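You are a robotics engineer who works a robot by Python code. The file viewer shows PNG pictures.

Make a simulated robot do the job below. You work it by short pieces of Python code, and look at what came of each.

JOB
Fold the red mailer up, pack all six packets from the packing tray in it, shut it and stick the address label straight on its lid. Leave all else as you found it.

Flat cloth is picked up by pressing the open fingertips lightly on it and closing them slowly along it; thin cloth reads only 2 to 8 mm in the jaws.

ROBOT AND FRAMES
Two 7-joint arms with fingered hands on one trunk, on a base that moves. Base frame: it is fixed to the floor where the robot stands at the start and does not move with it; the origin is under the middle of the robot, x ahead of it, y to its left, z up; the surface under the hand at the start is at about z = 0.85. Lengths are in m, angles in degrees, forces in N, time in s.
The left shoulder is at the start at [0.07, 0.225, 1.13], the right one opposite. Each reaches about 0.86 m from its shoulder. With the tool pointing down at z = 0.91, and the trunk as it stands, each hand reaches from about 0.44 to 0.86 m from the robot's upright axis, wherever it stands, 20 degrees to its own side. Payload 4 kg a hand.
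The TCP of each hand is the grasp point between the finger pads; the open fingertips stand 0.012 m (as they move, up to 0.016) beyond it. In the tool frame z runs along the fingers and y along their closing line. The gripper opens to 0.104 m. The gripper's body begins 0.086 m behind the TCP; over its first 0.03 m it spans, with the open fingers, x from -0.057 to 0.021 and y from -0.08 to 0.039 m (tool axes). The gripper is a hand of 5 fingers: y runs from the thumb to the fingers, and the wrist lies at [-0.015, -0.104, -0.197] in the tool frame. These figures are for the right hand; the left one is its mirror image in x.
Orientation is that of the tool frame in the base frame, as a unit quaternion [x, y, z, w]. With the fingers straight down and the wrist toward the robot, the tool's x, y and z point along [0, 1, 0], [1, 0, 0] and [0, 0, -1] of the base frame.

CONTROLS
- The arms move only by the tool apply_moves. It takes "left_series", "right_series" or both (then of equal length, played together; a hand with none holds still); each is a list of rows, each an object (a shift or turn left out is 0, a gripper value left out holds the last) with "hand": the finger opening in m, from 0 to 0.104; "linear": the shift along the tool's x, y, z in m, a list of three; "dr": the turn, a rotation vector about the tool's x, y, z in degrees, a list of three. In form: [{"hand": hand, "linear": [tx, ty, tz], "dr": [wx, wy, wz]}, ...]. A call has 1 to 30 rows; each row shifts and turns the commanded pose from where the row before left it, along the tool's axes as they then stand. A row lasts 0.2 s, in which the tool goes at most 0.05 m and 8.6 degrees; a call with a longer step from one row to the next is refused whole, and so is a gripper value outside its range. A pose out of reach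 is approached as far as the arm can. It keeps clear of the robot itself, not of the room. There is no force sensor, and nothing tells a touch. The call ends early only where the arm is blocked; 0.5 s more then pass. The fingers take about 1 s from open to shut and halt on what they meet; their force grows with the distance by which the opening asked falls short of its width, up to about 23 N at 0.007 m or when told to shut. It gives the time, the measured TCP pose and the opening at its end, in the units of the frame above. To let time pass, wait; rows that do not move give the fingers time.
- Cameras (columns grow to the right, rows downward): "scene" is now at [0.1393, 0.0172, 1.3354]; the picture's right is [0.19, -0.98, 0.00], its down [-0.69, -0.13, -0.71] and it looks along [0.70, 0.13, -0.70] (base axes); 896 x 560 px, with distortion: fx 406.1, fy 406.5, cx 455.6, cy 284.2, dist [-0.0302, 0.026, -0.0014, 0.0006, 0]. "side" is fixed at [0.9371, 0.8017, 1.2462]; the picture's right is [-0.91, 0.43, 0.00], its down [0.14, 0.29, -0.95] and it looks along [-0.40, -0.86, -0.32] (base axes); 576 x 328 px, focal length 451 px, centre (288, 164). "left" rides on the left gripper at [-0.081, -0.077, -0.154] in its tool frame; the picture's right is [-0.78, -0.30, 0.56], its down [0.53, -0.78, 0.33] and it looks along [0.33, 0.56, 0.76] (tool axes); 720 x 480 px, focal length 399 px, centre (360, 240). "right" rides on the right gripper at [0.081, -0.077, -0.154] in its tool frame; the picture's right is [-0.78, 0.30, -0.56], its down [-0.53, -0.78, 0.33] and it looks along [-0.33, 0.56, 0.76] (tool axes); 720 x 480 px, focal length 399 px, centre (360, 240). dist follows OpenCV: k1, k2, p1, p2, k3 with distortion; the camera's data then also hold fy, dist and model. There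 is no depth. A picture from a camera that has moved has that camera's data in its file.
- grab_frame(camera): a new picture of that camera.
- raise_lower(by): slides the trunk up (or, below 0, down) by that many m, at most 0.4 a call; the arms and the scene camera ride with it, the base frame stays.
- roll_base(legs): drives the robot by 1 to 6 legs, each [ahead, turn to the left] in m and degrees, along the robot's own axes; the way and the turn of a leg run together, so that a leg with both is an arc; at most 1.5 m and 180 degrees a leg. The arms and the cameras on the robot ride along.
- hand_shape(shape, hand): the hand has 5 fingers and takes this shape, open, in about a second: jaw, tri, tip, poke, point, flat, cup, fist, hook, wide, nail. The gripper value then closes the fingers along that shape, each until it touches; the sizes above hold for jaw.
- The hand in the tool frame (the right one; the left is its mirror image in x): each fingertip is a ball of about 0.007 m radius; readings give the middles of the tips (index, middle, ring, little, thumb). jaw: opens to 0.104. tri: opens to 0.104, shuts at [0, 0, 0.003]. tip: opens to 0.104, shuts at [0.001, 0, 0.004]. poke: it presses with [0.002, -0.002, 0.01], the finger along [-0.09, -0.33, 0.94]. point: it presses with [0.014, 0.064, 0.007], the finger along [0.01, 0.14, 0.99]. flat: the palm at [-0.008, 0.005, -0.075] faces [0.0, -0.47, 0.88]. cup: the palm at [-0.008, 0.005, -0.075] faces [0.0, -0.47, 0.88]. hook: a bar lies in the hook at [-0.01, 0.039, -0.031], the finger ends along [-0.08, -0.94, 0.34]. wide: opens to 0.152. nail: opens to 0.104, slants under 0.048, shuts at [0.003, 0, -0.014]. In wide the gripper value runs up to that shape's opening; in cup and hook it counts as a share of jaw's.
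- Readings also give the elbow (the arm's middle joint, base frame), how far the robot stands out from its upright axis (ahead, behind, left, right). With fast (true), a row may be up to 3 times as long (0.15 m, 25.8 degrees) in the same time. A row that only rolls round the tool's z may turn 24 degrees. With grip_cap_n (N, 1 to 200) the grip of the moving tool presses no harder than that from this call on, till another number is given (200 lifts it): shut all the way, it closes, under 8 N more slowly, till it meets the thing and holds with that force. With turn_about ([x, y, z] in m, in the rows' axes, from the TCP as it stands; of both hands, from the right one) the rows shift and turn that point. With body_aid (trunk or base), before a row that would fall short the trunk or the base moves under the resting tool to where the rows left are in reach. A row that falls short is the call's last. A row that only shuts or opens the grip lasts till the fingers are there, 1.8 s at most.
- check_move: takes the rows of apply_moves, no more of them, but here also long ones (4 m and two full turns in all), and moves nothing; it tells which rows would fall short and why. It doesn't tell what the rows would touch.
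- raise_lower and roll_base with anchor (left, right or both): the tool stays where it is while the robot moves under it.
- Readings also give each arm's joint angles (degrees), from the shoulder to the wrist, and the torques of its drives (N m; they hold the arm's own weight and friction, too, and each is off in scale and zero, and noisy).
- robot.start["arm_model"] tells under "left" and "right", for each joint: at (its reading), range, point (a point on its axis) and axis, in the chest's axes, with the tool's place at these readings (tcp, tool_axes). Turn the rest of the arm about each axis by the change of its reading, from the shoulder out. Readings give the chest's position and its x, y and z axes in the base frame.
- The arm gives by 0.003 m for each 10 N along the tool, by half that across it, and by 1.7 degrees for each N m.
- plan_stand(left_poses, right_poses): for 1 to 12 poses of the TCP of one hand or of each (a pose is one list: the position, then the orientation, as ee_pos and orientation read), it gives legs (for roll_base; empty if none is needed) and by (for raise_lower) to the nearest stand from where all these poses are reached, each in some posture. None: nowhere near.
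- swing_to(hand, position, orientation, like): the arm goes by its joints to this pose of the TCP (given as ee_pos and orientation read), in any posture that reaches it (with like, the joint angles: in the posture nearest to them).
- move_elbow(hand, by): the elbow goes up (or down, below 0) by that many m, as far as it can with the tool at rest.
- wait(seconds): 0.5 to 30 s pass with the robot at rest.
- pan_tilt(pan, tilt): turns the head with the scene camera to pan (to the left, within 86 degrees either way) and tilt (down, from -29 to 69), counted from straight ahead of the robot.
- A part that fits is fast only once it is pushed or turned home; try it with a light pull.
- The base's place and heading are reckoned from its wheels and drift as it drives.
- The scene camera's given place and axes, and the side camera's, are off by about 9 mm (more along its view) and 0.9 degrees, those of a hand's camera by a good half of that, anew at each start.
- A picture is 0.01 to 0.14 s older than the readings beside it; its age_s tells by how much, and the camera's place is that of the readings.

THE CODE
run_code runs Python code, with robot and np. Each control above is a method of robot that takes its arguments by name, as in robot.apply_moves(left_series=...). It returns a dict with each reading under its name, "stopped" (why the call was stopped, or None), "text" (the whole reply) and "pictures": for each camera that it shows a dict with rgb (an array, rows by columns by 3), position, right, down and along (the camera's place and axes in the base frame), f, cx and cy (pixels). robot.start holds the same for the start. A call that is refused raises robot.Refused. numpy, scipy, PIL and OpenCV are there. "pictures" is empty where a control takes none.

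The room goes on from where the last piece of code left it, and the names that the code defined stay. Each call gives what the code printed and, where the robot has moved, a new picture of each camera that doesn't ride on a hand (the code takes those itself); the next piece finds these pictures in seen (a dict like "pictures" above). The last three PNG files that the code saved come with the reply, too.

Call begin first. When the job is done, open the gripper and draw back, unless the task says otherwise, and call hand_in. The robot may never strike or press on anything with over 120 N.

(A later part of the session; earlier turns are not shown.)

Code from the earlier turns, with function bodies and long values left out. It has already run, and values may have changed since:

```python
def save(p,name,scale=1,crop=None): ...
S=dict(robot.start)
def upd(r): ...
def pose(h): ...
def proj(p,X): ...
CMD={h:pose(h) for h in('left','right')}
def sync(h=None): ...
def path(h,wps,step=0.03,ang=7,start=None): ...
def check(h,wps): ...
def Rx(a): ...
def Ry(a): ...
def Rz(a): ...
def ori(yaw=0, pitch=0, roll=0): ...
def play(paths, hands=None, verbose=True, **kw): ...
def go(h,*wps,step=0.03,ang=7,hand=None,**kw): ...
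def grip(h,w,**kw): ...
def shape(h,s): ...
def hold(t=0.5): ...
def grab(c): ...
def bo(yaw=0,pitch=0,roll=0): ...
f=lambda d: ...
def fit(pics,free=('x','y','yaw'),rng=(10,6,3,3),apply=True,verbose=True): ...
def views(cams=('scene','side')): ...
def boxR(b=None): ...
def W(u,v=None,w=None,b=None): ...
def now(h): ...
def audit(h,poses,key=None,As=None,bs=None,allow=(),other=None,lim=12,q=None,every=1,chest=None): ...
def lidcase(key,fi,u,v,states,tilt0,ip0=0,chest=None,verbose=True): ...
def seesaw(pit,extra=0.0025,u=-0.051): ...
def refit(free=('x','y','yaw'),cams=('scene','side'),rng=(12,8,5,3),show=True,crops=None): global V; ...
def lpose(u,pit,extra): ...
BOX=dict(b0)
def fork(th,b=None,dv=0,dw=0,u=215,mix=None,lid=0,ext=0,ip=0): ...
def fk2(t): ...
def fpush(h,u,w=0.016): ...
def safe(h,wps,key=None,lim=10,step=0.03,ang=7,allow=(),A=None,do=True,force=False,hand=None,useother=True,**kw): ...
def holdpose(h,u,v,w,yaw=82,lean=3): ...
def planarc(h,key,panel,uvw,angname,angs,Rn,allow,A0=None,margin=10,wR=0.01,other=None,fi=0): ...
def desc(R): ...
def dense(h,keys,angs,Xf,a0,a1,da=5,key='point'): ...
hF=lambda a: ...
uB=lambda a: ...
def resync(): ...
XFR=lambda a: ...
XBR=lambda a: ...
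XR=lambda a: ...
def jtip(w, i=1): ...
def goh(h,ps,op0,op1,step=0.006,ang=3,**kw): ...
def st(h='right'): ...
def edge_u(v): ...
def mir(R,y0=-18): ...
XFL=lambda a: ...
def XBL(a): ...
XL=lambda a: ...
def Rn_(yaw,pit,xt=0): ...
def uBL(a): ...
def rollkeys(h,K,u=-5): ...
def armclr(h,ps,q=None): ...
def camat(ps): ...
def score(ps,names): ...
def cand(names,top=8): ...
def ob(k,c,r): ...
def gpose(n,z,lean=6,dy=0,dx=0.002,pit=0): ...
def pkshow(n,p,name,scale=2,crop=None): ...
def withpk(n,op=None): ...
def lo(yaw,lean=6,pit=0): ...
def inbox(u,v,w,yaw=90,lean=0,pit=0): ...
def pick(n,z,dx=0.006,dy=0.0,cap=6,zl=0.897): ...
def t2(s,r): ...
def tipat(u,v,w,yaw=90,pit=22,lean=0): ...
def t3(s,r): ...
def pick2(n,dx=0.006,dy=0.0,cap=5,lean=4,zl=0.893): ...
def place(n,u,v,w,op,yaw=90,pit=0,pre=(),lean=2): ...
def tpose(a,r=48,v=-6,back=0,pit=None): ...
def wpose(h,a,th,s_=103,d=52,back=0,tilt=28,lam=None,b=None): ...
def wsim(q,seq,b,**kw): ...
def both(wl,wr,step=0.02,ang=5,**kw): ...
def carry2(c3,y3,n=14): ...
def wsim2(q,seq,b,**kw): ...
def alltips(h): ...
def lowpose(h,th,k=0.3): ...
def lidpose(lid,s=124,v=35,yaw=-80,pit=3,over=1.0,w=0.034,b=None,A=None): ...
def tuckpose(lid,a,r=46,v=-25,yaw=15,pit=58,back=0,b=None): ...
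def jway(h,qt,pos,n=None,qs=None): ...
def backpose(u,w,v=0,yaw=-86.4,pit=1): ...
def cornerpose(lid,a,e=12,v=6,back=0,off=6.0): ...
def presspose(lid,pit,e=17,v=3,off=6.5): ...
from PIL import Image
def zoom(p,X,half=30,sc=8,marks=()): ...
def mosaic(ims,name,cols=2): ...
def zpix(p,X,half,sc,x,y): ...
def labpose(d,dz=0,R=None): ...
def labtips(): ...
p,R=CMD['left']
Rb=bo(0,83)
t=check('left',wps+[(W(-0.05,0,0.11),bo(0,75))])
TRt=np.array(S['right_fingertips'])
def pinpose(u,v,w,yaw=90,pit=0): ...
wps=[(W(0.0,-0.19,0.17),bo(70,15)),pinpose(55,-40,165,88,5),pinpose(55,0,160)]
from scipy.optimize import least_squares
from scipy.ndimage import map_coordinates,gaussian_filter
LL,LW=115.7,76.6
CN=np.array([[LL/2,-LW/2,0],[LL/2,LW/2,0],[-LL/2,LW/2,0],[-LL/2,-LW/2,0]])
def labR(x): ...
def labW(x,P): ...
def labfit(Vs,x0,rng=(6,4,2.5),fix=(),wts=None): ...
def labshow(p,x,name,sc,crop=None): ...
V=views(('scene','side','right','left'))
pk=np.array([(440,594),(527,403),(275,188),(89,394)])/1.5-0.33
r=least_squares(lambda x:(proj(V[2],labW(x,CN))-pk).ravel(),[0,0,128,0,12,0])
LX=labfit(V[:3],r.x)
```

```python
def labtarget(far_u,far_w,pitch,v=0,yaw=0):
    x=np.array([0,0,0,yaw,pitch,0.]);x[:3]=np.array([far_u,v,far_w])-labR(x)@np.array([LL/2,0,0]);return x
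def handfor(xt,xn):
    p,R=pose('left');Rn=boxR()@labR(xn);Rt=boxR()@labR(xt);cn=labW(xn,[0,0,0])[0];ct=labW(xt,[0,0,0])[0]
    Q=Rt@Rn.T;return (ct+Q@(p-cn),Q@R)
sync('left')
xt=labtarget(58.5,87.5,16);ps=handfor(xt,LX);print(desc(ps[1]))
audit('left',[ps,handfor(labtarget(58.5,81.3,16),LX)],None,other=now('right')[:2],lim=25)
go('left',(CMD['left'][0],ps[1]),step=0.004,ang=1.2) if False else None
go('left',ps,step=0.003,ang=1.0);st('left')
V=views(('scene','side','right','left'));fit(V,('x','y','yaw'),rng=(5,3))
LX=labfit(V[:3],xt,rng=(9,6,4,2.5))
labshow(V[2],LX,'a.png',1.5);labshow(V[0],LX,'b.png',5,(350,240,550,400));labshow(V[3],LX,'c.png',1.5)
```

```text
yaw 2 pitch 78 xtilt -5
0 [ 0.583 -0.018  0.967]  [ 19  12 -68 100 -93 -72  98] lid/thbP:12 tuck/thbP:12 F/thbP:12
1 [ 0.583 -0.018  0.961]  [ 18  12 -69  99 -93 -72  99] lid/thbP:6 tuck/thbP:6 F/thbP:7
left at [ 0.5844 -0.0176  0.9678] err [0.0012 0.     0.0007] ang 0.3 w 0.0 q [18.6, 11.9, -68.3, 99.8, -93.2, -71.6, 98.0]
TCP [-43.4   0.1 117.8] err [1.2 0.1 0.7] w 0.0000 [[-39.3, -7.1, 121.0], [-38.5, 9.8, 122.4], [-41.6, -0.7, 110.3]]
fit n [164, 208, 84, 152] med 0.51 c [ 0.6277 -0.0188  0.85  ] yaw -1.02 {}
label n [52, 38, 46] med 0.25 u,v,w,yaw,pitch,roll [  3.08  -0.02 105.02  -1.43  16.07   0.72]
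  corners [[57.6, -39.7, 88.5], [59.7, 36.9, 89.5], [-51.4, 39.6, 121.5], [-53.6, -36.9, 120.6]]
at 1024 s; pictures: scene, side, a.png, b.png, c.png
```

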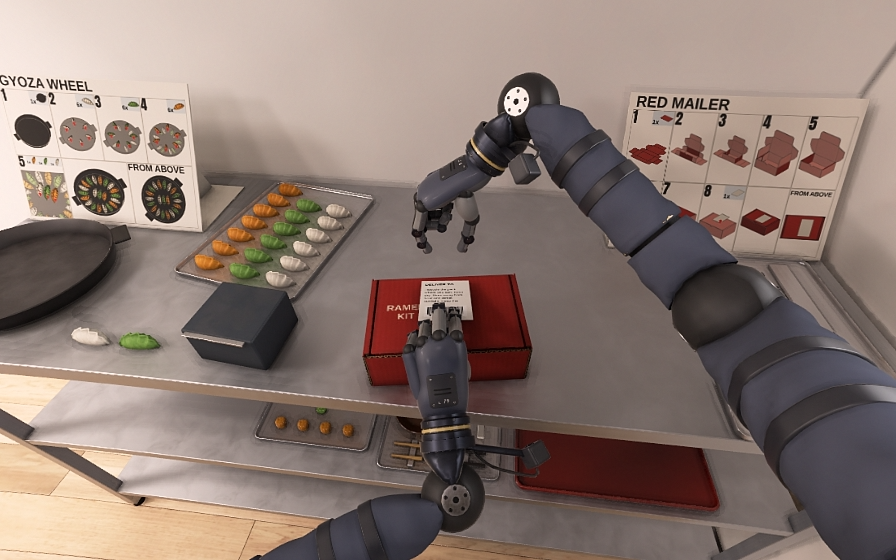

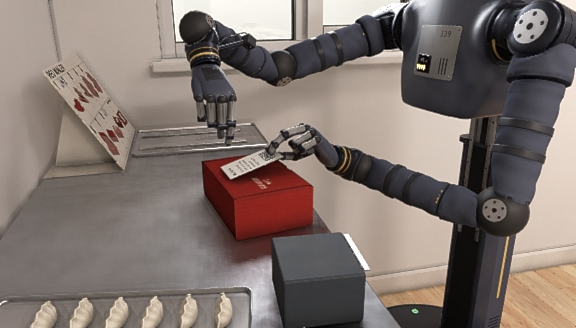

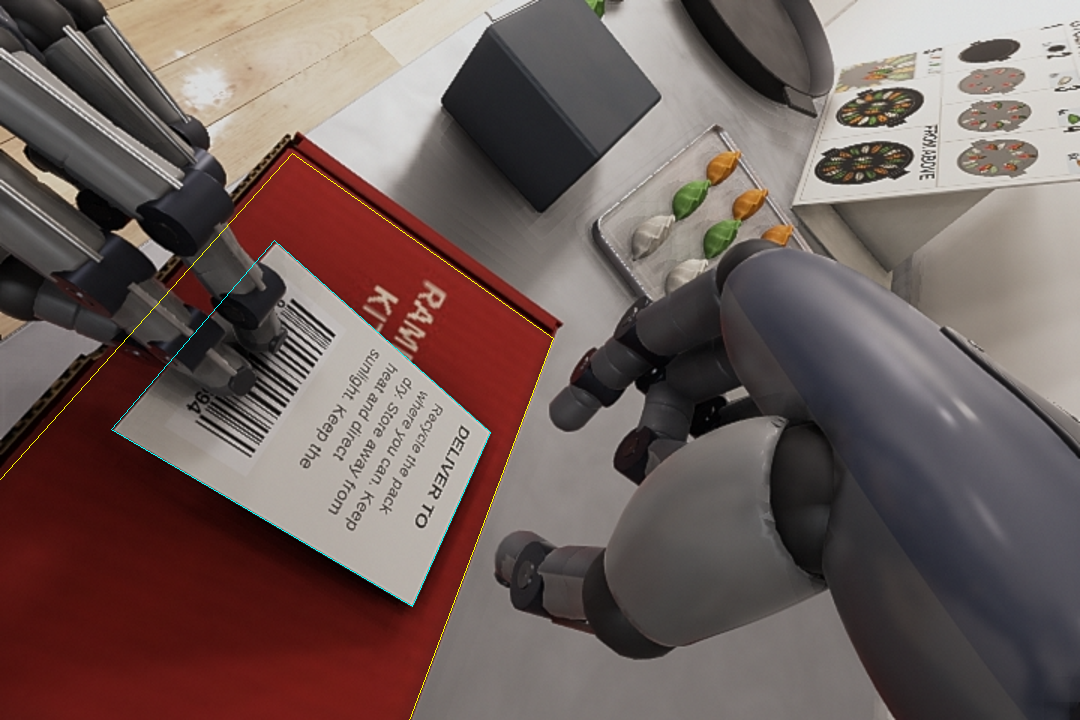

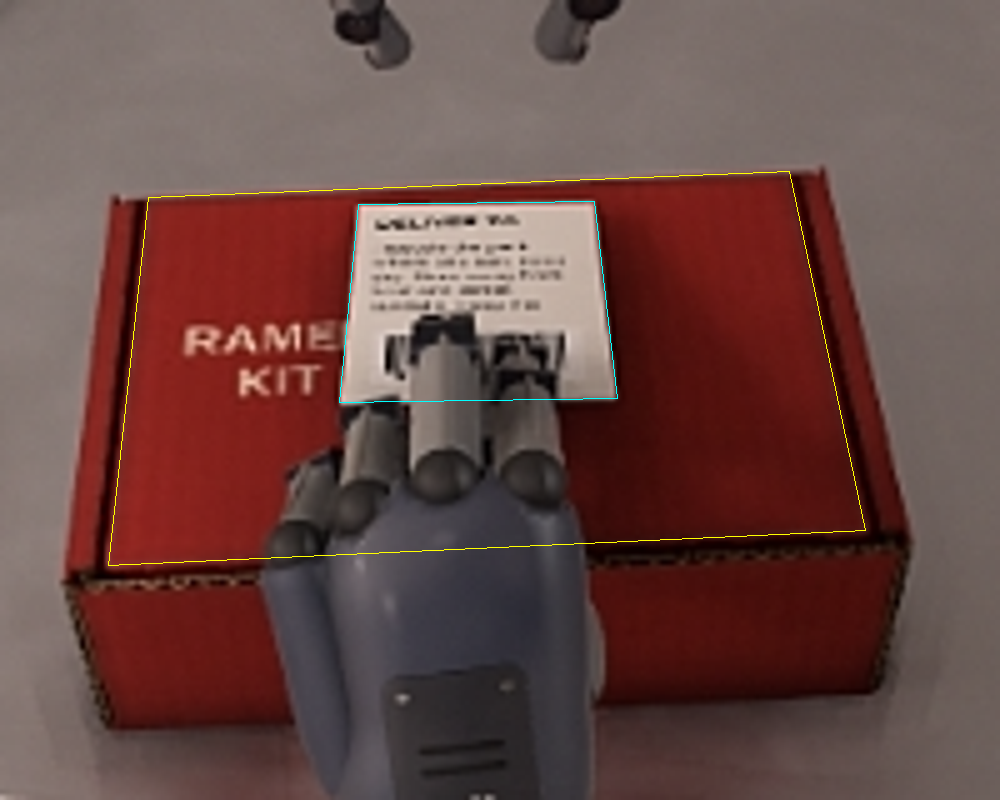

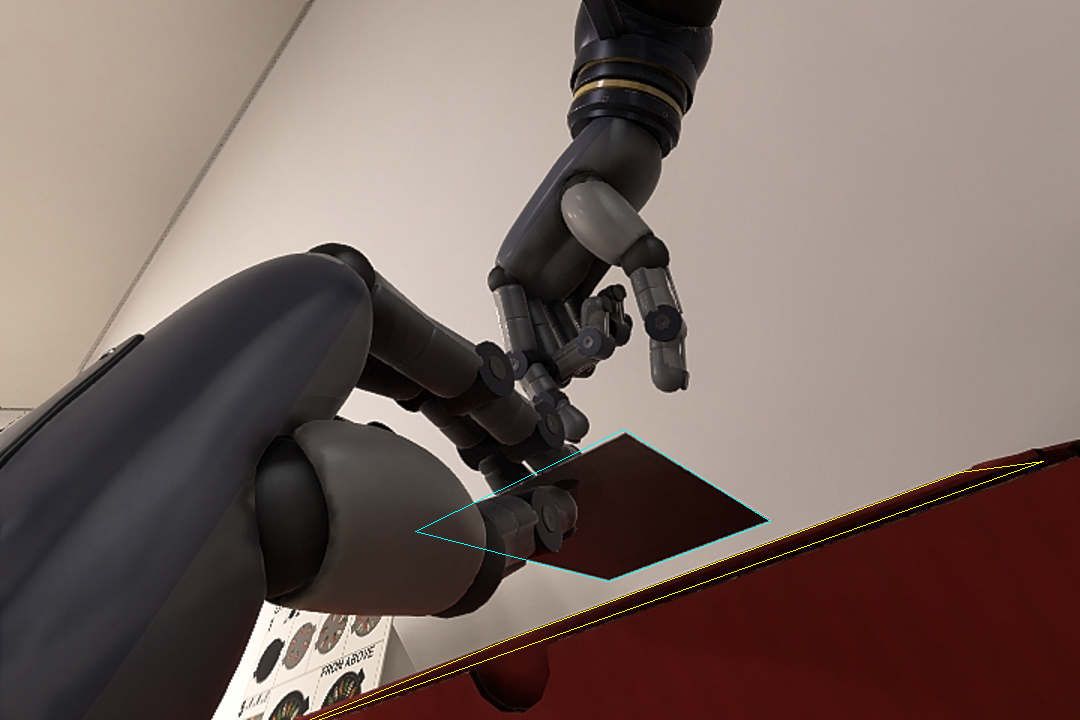

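```python
sync('left');sync('right')
xt=labtarget(58.5,84.0,16);ps=handfor(xt,LX)
play({'left':path('left',[ps],0.002,0.5,start=CMD['left']),'right':path('right',[pinpose(52,0,112)],0.012,3,start=CMD['right'])});st('left');st('right')
V=views(('scene','side','right','left'))
LX=labfit(V[:3],xt,rng=(6,4,2.5))
labshow(V[2],LX,'a.png',1.5);labshow(V[0],LX,'b.png',5,(350,240,550,400));labshow(V[3],LX,'c.png',1.5)
```

```text
left at [ 0.5819 -0.0208  0.9628] err [-0.0023 -0.0021  0.0001] ang 0.3 w 0.0 q [18.1, 10.5, -68.3, 98.1, -94.1, -73.1, 98.7]
right at [ 0.6765 -0.0173  0.9668] err [-0.0036  0.002   0.0015] ang 0.2 w 0.0351 q [65.2, 13.8, -48.2, 66.2, 80.0, -84.5, -48.5]
TCP [-45.7  -2.8 112.8] err [-2.2 -2.1  0.1] w 0.0000 [[-41.4, -9.9, 116.1], [-41.0, 7.0, 117.2], [-43.8, -3.7, 105.3]]
TCP [ 48.8   2.3 116.8] err [-3.7  2.   1.5] w 0.0351 [[48.6, 27.3, 111.7], [58.0, -1.1, 163.6], [48.9, -23.7, 114.1]]
label n [49, 37, 41] med 0.19 u,v,w,yaw,pitch,roll [ 1.57 -0.75 99.75 -0.17 16.53 -0.35]
  corners [[57.0, -39.2, 83.5], [57.1, 37.4, 83.1], [-53.8, 37.7, 116.0], [-53.9, -38.9, 116.4]]
at 1025 s; pictures: scene, side, a.png, b.png, c.png
```

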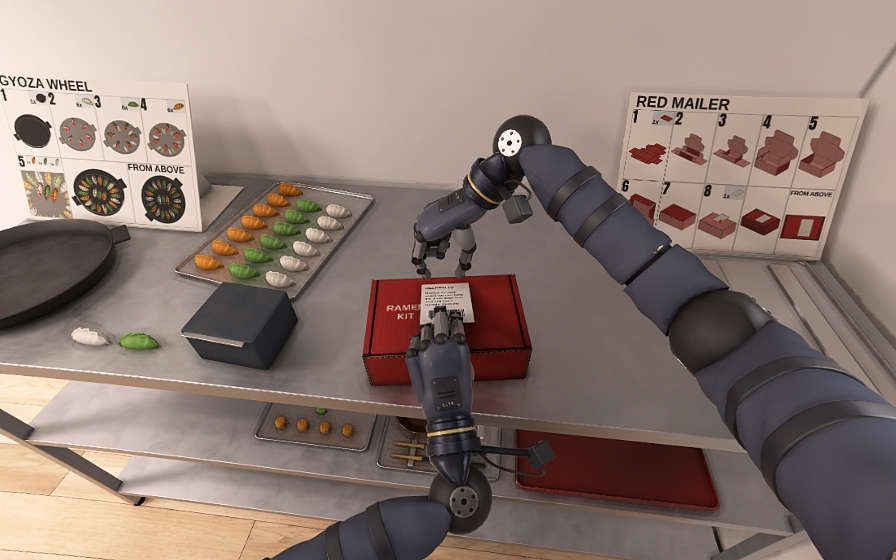

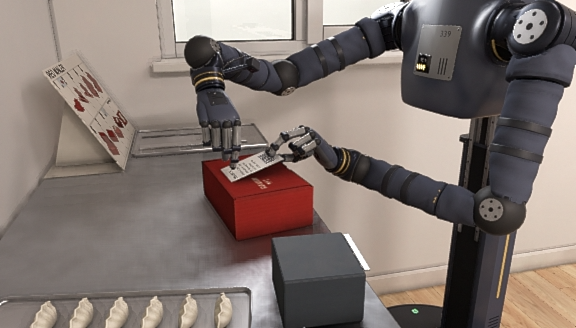

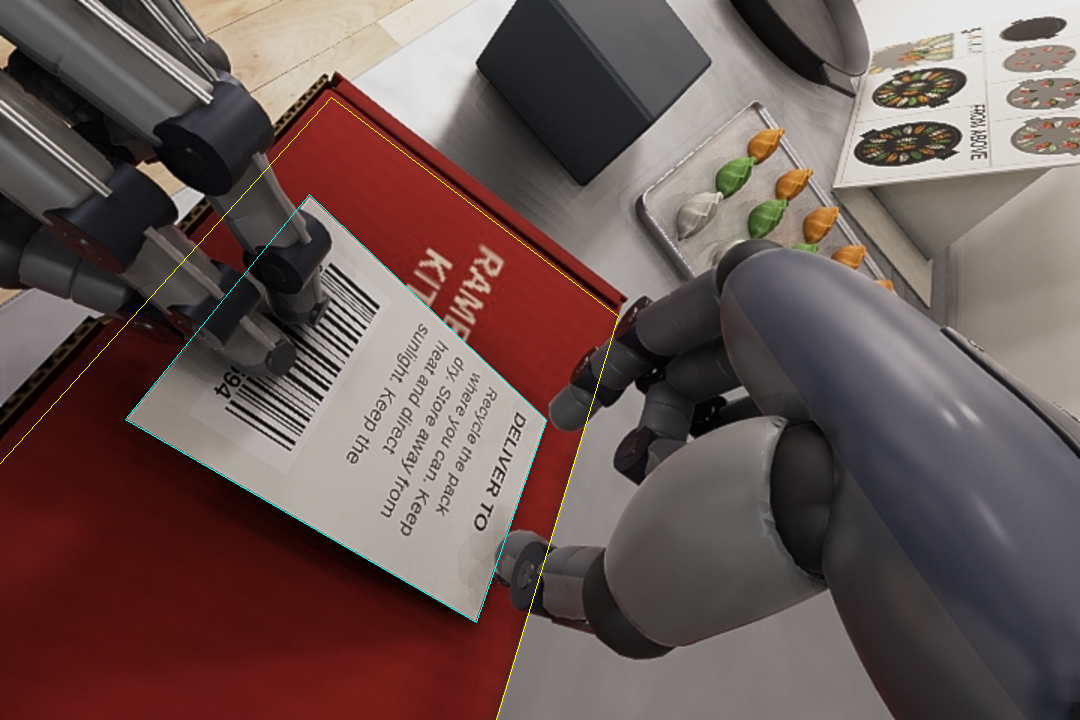

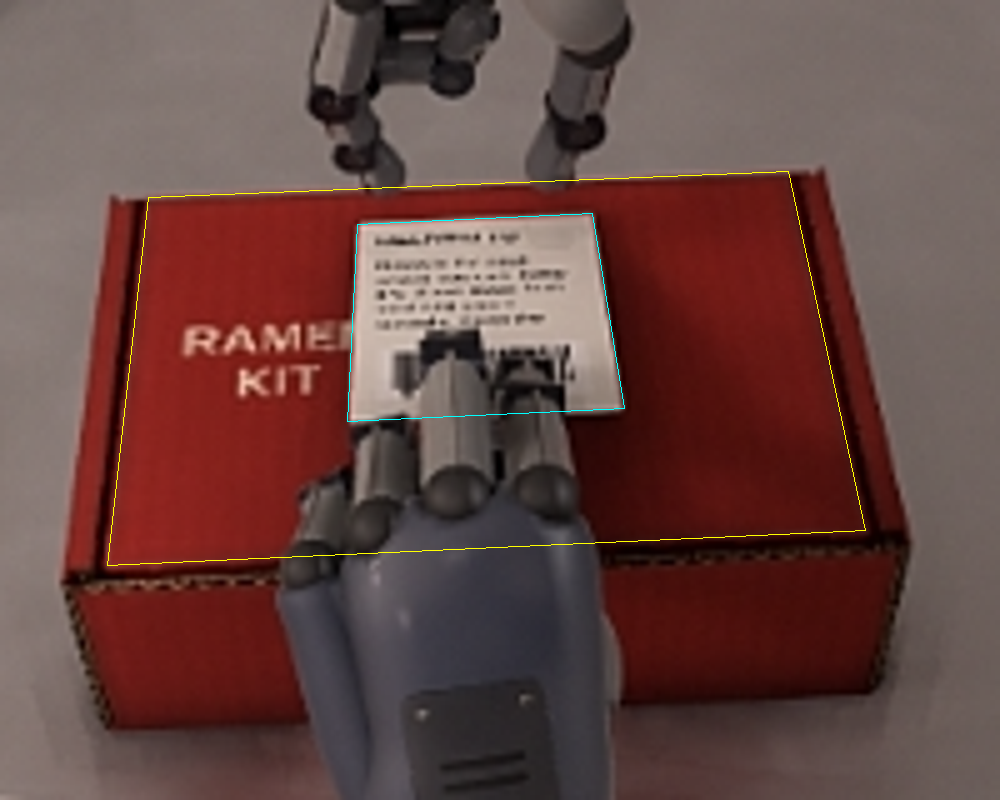

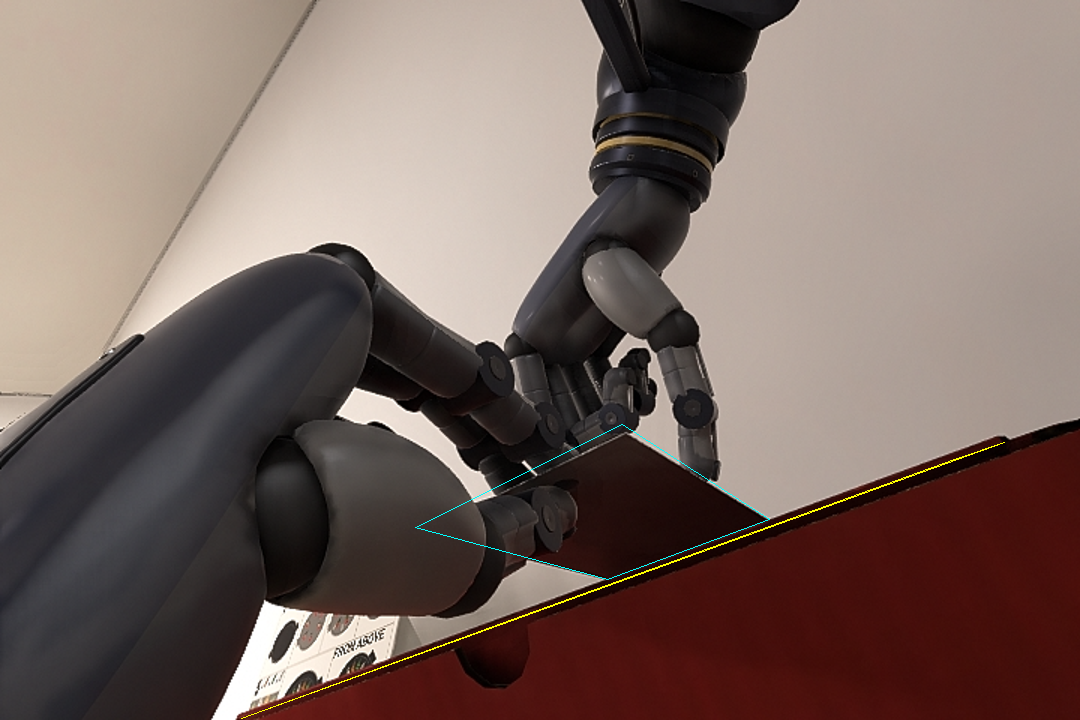

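```python
sync('left');sync('right')
p,R=CMD['left'];TRt=np.array(S['right_fingertips'])
play({'left':path('left',[(p+boxR()@np.array([0.001,0.0008,-0.0025]),R)],0.001,1,start=CMD['left']),'right':path('right',[pinpose(51.5,0,99,90,2.7)],0.005,1,start=CMD['right'])});st('left');st('right')
V=views(('scene','side','right'));LX=labfit(V,LX,rng=(5,3,2.5))
sync('right')
if abs(LX[3])<0.9:
    go('right',pinpose(51.5,0,93,90,2.7),step=0.003);go('right',pinpose(51.5,0,87,90,2.7),step=0.0015);st('right');st('left')
V=views(('scene','side','right','left'))
LX=labfit(V[:3],LX,rng=(6,4,2.5))
labshow(V[2],LX,'a.png',1.5);save(V[1],'b.png',5,(190,110,390,250));labshow(V[3],LX,'c.png',1.5)
```

```text
left at [ 0.5836 -0.0198  0.9606] err [0.0007 0.0002 0.0003] ang 0.0 w 0.0 q [18.1, 10.5, -68.3, 97.7, -94.3, -73.2, 99.2]
right at [ 0.6817 -0.0192  0.9533] err [0.0025 0.0002 0.0004] ang 0.3 w 0.0351 q [63.6, 13.8, -46.9, 63.9, 81.4, -82.9, -52.2]
TCP [-44.   -1.8 110.6] err [0.7 0.2 0.3] w 0.0000 [[-39.8, -8.9, 113.9], [-39.3, 8.0, 115.0], [-42.2, -2.6, 103.1]]
TCP [ 54.    0.5 103.3] err [2.5 0.2 0.4] w 0.0351 [[53.7, 25.7, 99.4], [63.5, -5.1, 149.8], [54.3, -25.3, 99.4]]
label n [49, 37, 33] med 0.32 u,v,w,yaw,pitch,roll [ 2.23 -1.65 97.19 -0.5  15.18 -0.54]
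  corners [[57.8, -40.4, 82.4], [58.3, 36.2, 81.7], [-53.4, 37.1, 112.0], [-53.8, -39.5, 112.7]]
right at [ 0.6807 -0.0192  0.9471] err [0.0015 0.0002 0.0002] ang 0.1 w 0.0351 q [62.8, 14.0, -47.0, 64.5, 81.1, -82.4, -52.3]
right at [ 0.6802 -0.0191  0.947 ] err [0.001  0.0003 0.0061] ang 0.4 w 0.0371 q [62.8, 14.0, -47.2, 64.5, 80.7, -82.3, -52.3]
TCP [52.5  0.6 97. ] err [1.  0.3 6.1] w 0.0371 [[52.2, 25.8, 92.9], [61.8, -4.7, 143.6], [52.8, -25.3, 93.3]]
TCP [-44.5  -1.8 110.7] err [0.2 0.2 0.4] w 0.0000 [[-39.4, -9.0, 113.7], [-39.8, 8.0, 115.1], [-42.7, -2.7, 103.2]]
label n [41, 33, 32] med 0.23 u,v,w,yaw,pitch,roll [ 1.85 -0.51 97.68  0.12 16.25 -0.1 ]
  corners [[57.5, -38.7, 81.6], [57.3, 37.9, 81.4], [-53.8, 37.7, 113.8], [-53.6, -38.9, 113.9]]
at 1028 s; pictures: scene, side, a.png, b.png, c.png
```

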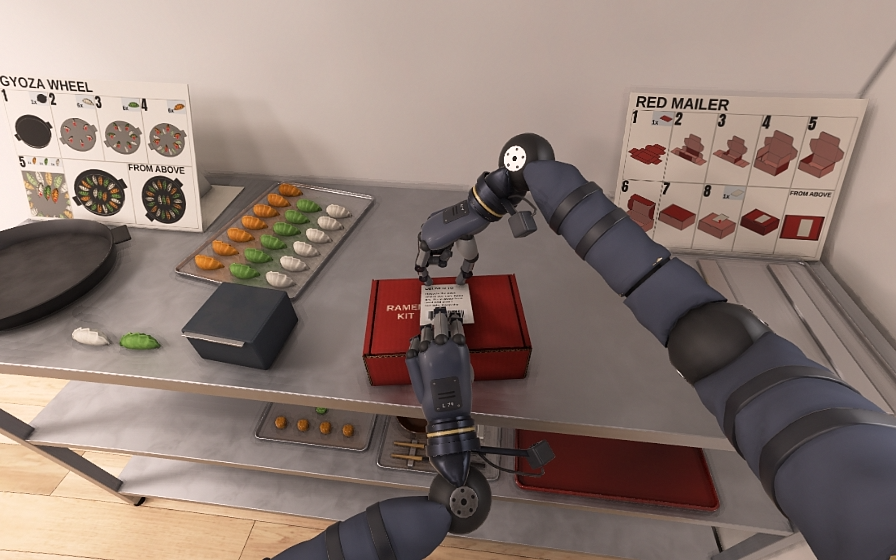

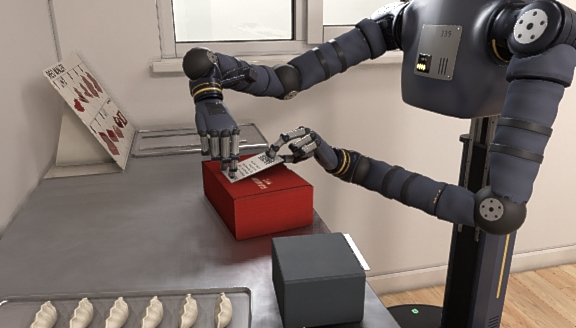

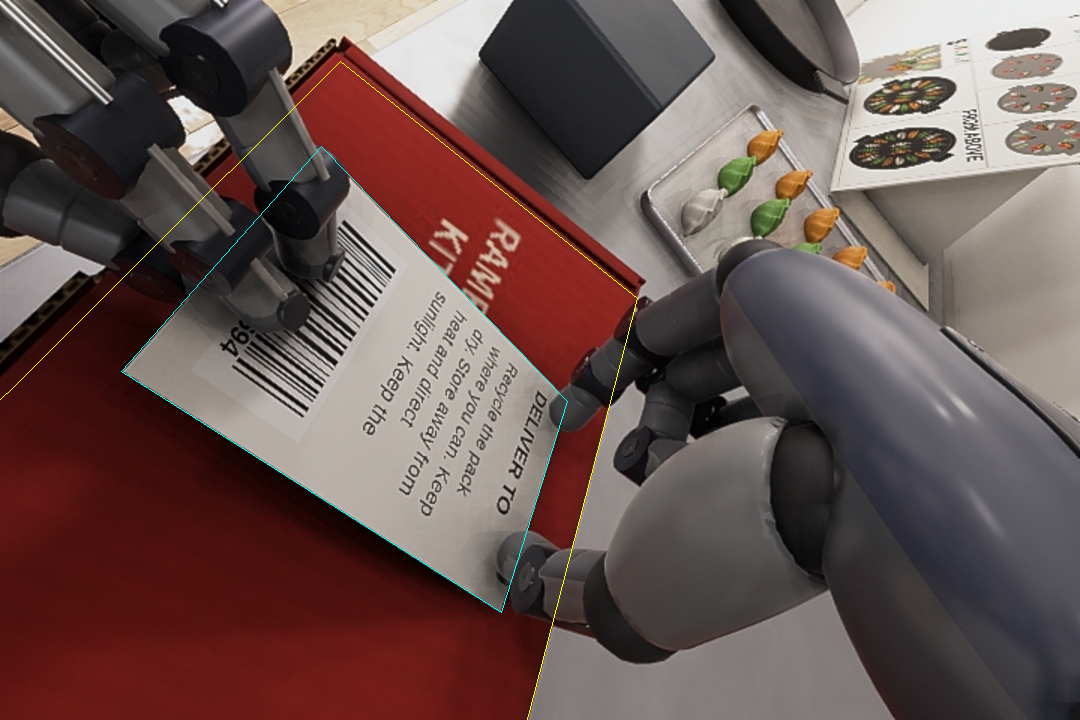

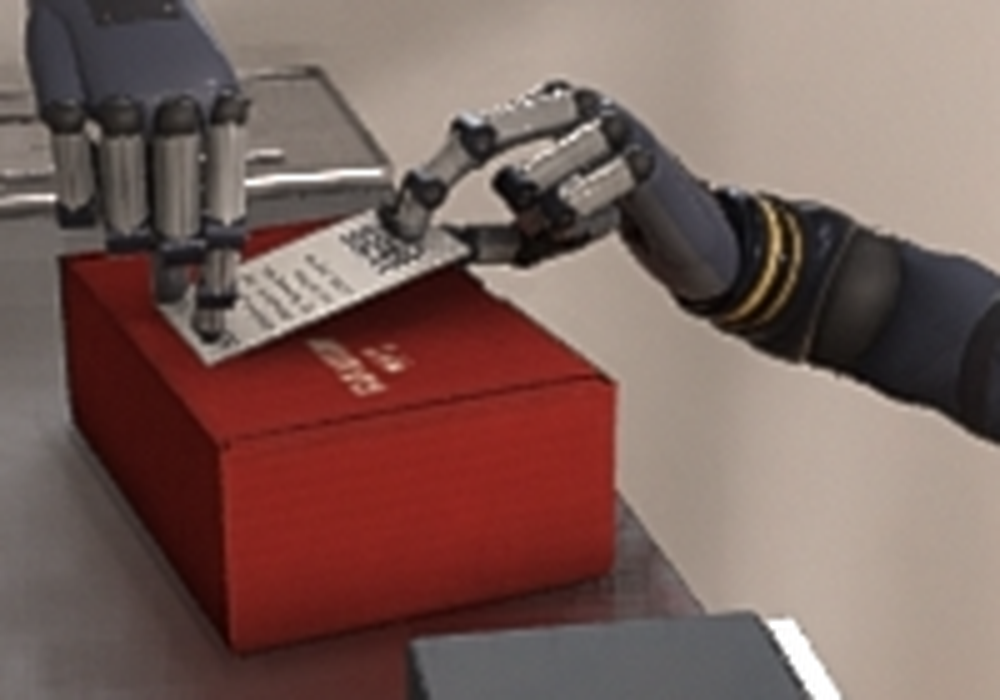

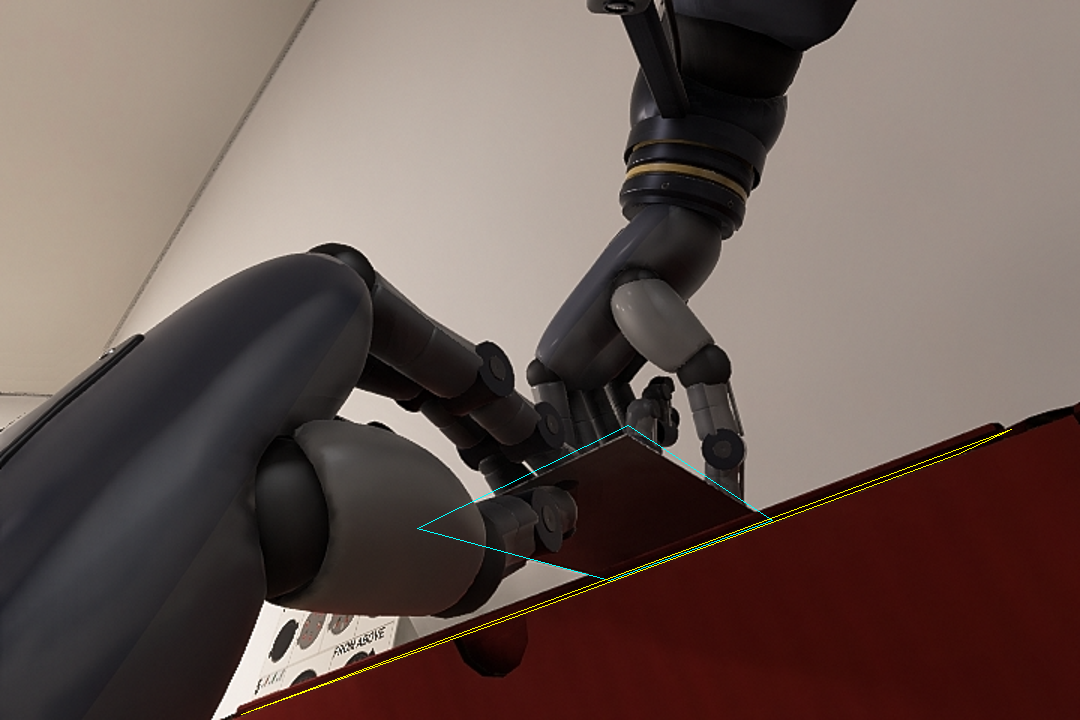

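```python
r=upd(robot.apply_moves(left_series=[{'hand':0.009},{'hand':0.009}]));st('left')
p,R=CMD['left'];d=boxR()
go('left',(p+d@np.array([-0.010,0,0.0]),R),(p+d@np.array([-0.024,0,0.0]),R),step=0.002);go('left',(p+d@np.array([-0.06,0,0.012]),R),step=0.009);st('left');st('right')
V=views(('scene','side','right','left'))
LX=labfit(V[:3],[0,0,82,0,0.5,0],rng=(9,6,4,2.5))
labshow(V[2],LX,'a.png',1.5);save(V[1],'b.png',5,(190,110,390,250));save(V[3],'c.png',1.5)
```

```text
TCP [-44.5  -1.3 111. ] err [0.3 0.7 0.7] w 0.0108 [[-37.8, -8.8, 121.8], [-39.2, 7.1, 120.4], [-44.7, -2.2, 96.7]]
left at [ 0.5594 -0.0188  0.9617] err [0.0005 0.0008 0.0014] ang 0.2 w 0.0097 q [16.4, 11.5, -70.4, 100.7, -95.5, -75.2, 97.6]
left at [ 0.5241 -0.0193  0.9723] err [ 0.0012 -0.0003  0.    ] ang 0.3 w 0.0098 q [13.0, 12.5, -72.2, 106.4, -97.8, -76.6, 93.5]
TCP [-103.5   -2.4  122.3] err [ 1.2 -0.3  0. ] w 0.0098 [[-96.9, -9.8, 133.1], [-98.2, 6.1, 131.7], [-103.1, -3.6, 109.8]]
TCP [51.5  0.1 94.6] err [-0.  -0.2  3.7] w 0.0342 [[51.2, 25.3, 90.5], [60.9, -5.2, 141.2], [51.4, -25.8, 89.7]]
label n [48, 53, 51] med 0.36 u,v,w,yaw,pitch,roll [ 0.05 -1.38 82.3  -1.46  1.06 -0.48]
  corners [[56.9, -41.1, 81.5], [58.8, 35.4, 80.9], [-56.8, 38.4, 83.1], [-58.7, -38.2, 83.7]]
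at 1035 s; pictures: scene, side, a.png, b.png, c.png
```

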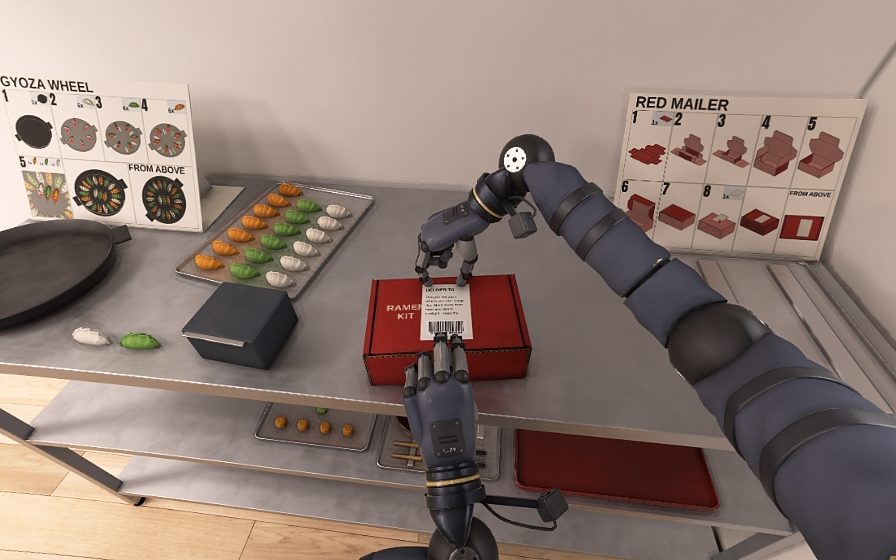

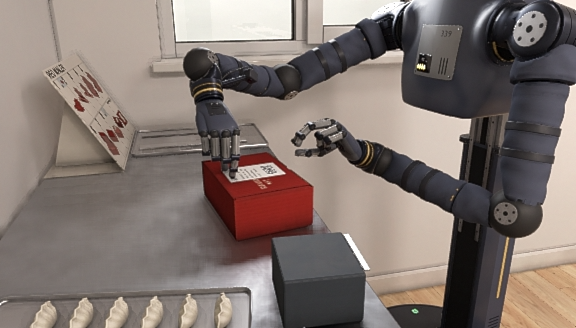

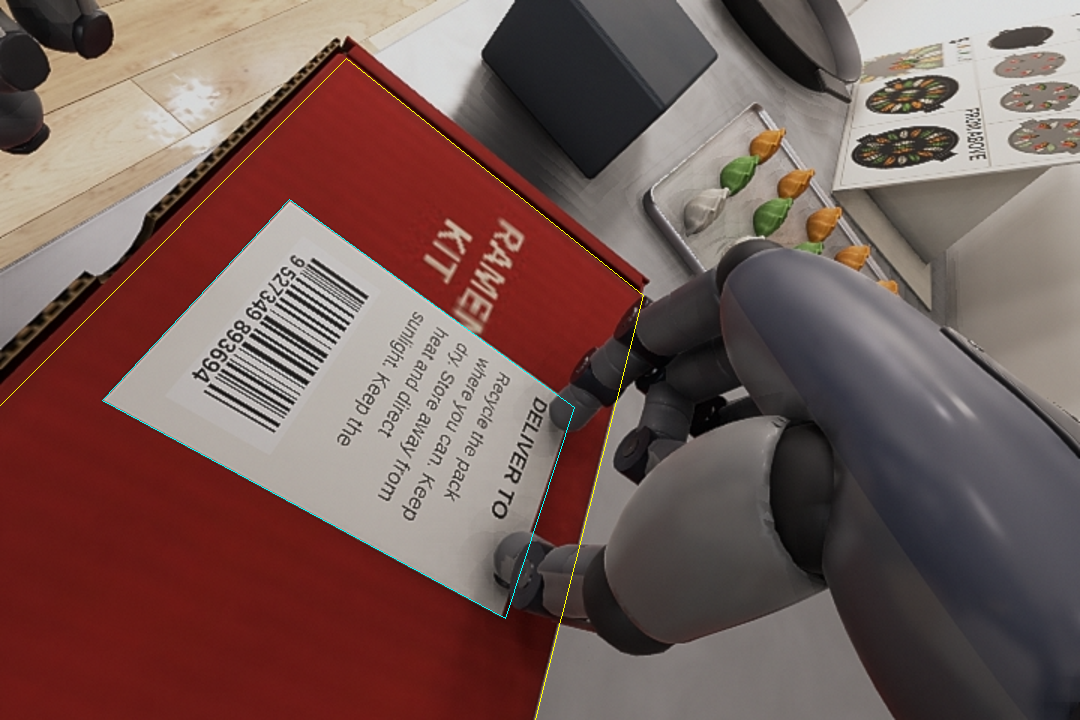

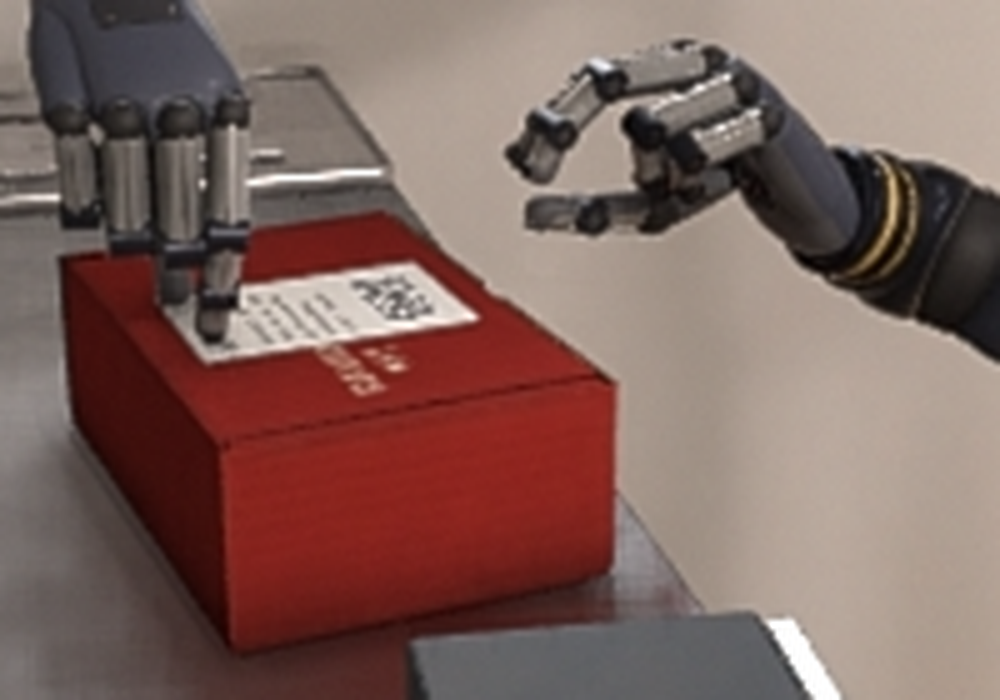

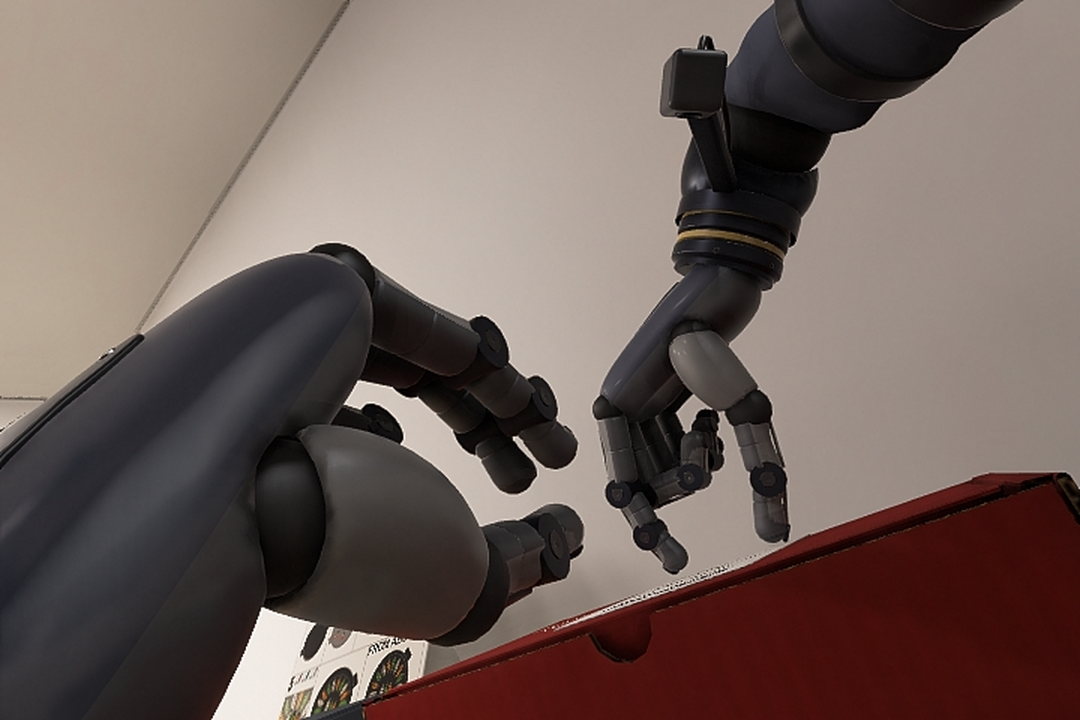

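```python
sync('left');p,R=CMD['left']
safe('left',[(p+boxR()@np.array([-0.01,0.06,0.02]),R),(W(-0.11,0.20,0.16),bo(0,68))],None,lim=10,step=0.025)
V=views(('scene','side','right'));fit(V,('x','y','yaw'),rng=(5,3,2))
LX=labfit(V,LX,rng=(5,3,2.5))
for p in (V[0],V[2]):
    b0=dict(BOX);fit([p],('x','y','yaw'),rng=(4,3,2));labfit([p],[0,-1,82.5,-1,1,0],rng=(5,3,2.5),fix=(2,4,5));BOX.update(b0)
save(V[0],'a.png',5,(350,240,550,400))
```

```text
left clear:  
left at [0.5201 0.1838 1.0111] err [-0.0011  0.0006  0.0011] ang 0.4 w 0.0098 q [8.1, 55.5, -58.3, 138.4, -72.8, -69.1, 95.6]
fit n [179, 233, 71] med 0.52 c [ 0.6273 -0.0192  0.85  ] yaw -1.19 {}
label n [55, 54, 53] med 0.33 u,v,w,yaw,pitch,roll [ 0.47 -1.15 82.1  -1.26  1.11 -0.35]
  corners [[57.5, -40.7, 81.2], [59.1, 35.9, 80.7], [-56.5, 38.4, 83.0], [-58.2, -38.2, 83.5]]
fit n [176] med 0.23 c [ 0.6278 -0.0189  0.85  ] yaw -0.92 {}
label n [55] med 0.12 u,v,w,yaw,pitch,roll [-0.33 -0.86 82.5  -1.61  1.    0.  ]
  corners [[56.4, -40.8, 81.5], [58.6, 35.8, 81.5], [-57.1, 39.1, 83.5], [-59.2, -37.5, 83.5]]
fit n [73] med 0.67 c [ 0.6277 -0.0198  0.85  ] yaw -1.17 {}
label n [49] med 0.24 u,v,w,yaw,pitch,roll [ 0.21 -0.71 82.5  -1.38  1.    0.  ]
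  corners [[57.1, -40.4, 81.5], [59.0, 36.2, 81.5], [-56.7, 39.0, 83.5], [-58.5, -37.6, 83.5]]
at 1037 s; pictures: scene, side, a.png
```

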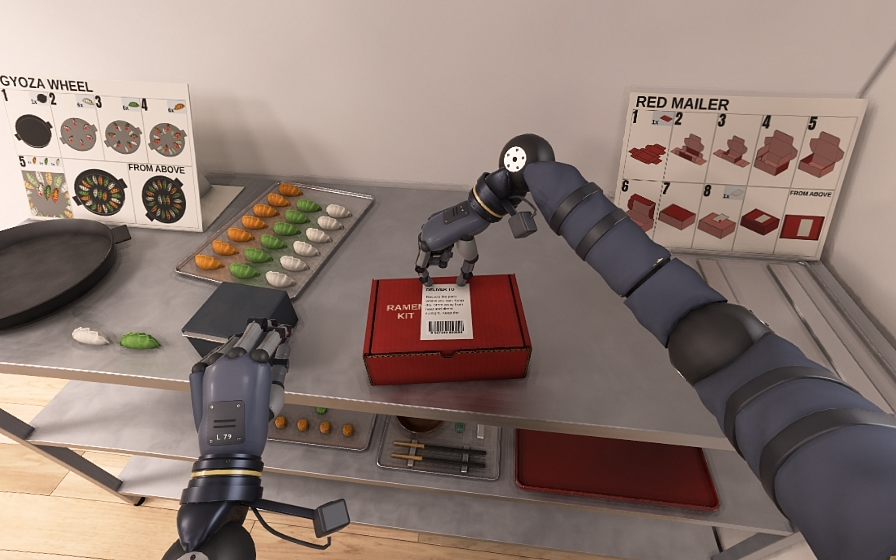

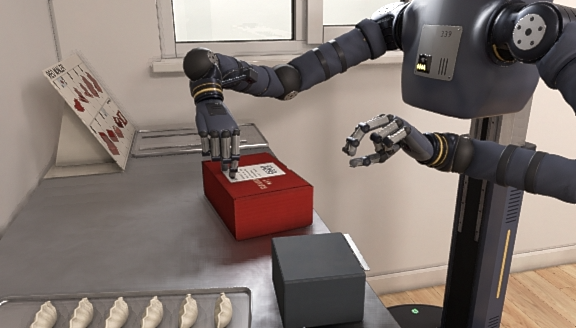

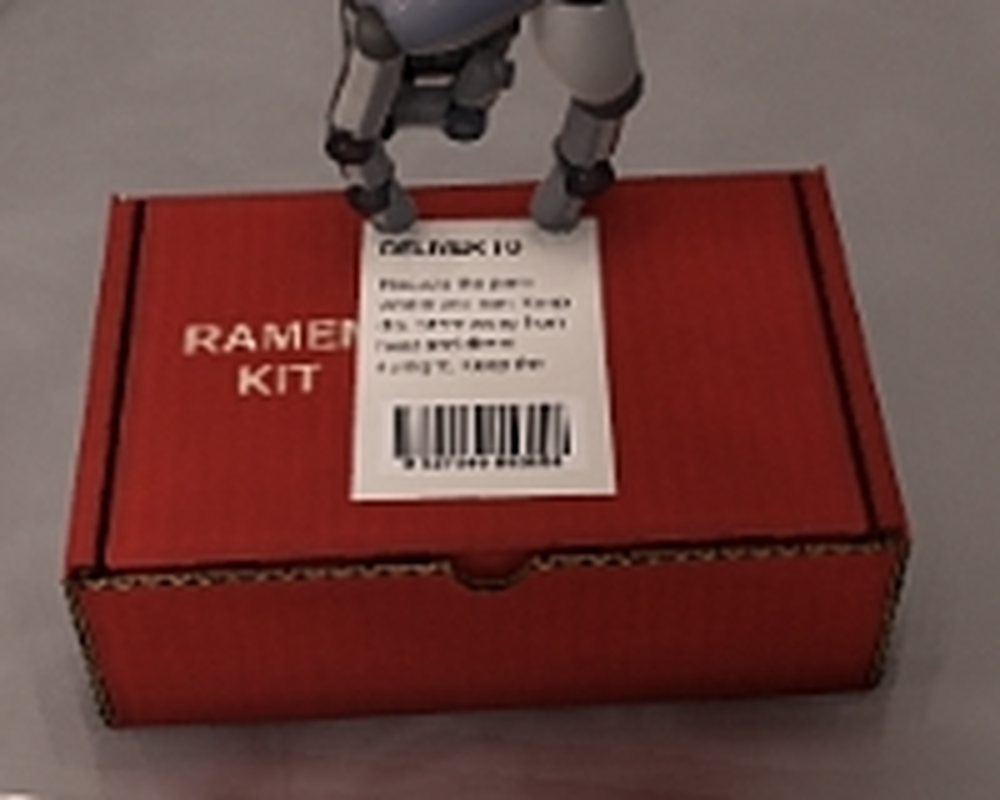

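```python
p,R=CMD['right'];c=W(0,0,0.082)
def rotabout(p,R,c,a): return (c+Rz(a)@(p-c),Rz(a)@R)
play({'right':[rotabout(p,R,c,a) for a in(0.4,0.8,1.2,1.6,1.8)]});st('right')
V=views(('scene','side','right'))
b0=dict(BOX);fit([V[0]],('x','y','yaw'),rng=(4,3,2));LX=labfit([V[0]],[0,-1,82.5,-1,1,0],rng=(5,3,2.5),fix=(2,4,5))
```

```text
right at [ 0.6797 -0.0178  0.9448] err [ 0.0005 -0.0001  0.0039] ang 0.8 w 0.038 q [63.2, 13.4, -47.3, 63.3, 81.2, -83.3, -54.0]
TCP [52.3  2.5 94.8] err [ 0.5 -0.1  3.9] w 0.0380 [[51.2, 27.6, 90.6], [61.8, -2.2, 141.5], [53.3, -24.1, 90.7]]
fit n [176] med 0.24 c [ 0.6278 -0.0185  0.85  ] yaw -0.92 {}
label n [56] med 0.12 u,v,w,yaw,pitch,roll [-0.41 -0.83 82.5  -1.55  1.    0.  ]
  corners [[56.4, -40.7, 81.5], [58.4, 35.9, 81.5], [-57.2, 39.0, 83.5], [-59.3, -37.5, 83.5]]
at 1038 s; pictures: scene, side
```

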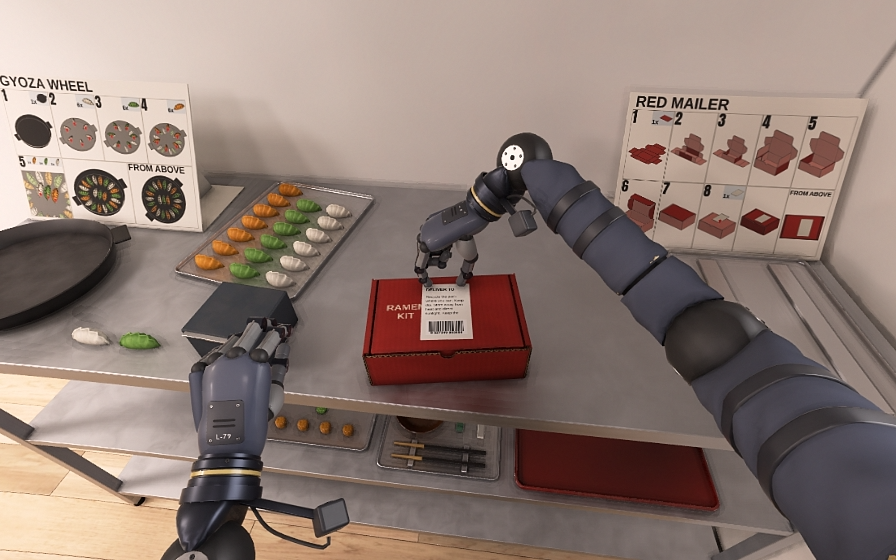

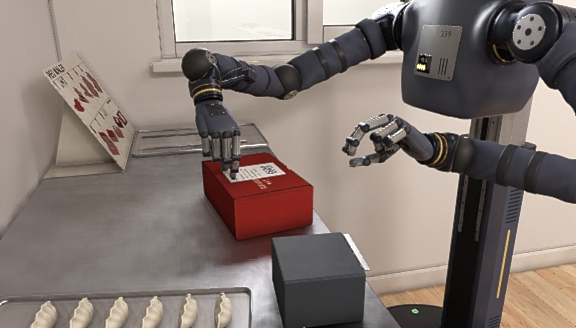

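```python
def pressrow(u,v=-1,depth=10,dw=0):
    top=90.3+(51-u)*0.016
    go('right',pinpose(u,v,top+12,90,2.7),step=0.012,verbose=False)
    P=path('right',[pinpose(u,v,top+2,90,2.7)],0.005,2,start=CMD['right'])+[pinpose(u,v,top+2-d_,90,2.7) for d_ in np.arange(3,depth+2.1,3)]
    play({'right':P+[P[-1]]*4},verbose=False);st('right')
    go('right',pinpose(u,v,top+12,90,2.7),step=0.005,verbose=False)
go('right',pinpose(51.5,0,80,90,2.7),step=0.002);hold(0.8);st('right')
go('right',pinpose(51.5,0,103,90,2.7),step=0.004);sync('right')
for u in (25,0,-25,-49): pressrow(u)
V=views(('scene','side','right'))
fit([V[0]],('x','y','yaw'),rng=(4,3,2));LX=labfit([V[0]],[0,-1,82.5,-1,1,0],rng=(5,3,2.5),fix=(2,4,5))
save(V[2],'a.png',1.5)
```

```text
right at [ 0.6791 -0.0201  0.9452] err [-0.0003 -0.0011  0.0113] ang 0.7 w 0.0336 q [62.7, 13.9, -47.2, 64.4, 80.5, -82.3, -52.4]
TCP [51.  -0.5 93.3] err [-0.5 -0.8  9.4] w 0.0364 [[50.7, 24.7, 89.1], [60.1, -5.5, 140.0], [50.5, -27.1, 88.7]]
right at [ 0.6798 -0.0188  0.9557] err [ 0.0004  0.0002 -0.0012] ang 0.1 w 0.0346 q [63.9, 14.4, -47.7, 64.9, 82.1, -82.5, -51.5]
TCP [23.8 -0.4 92. ] err [-1.3  0.3  7.4] w 0.0382 [[23.5, 24.8, 88.0], [32.7, -5.7, 138.7], [24.1, -26.6, 88.8]]
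TCP [ 0.4 -1.1 92.1] err [ 0.4 -0.4  7.1] w 0.0358 [[0.2, 24.1, 88.0], [9.5, -6.4, 138.8], [-0.2, -26.4, 87.8]]
TCP [-25.7  -0.3  90.6] err [-0.8  0.4  5.2] w 0.0381 [[-26.0, 24.9, 86.6], [-16.6, -5.6, 137.2], [-25.5, -26.1, 87.8]]
TCP [-47.6  -0.2  90.1] err [1.3 0.5 4.3] w 0.0363 [[-47.9, 25.0, 86.1], [-38.5, -5.6, 136.7], [-47.8, -25.9, 86.5]]
fit n [160] med 0.20 c [ 0.628  -0.0184  0.85  ] yaw -0.92 {}
label n [26] med 0.32 u,v,w,yaw,pitch,roll [-4.29  0.38 82.5  -0.54  1.    0.  ]
  corners [[53.2, -38.5, 81.5], [53.9, 38.1, 81.5], [-61.8, 39.2, 83.5], [-62.5, -37.4, 83.5]]
at 1060 s; pictures: scene, side, a.png
```

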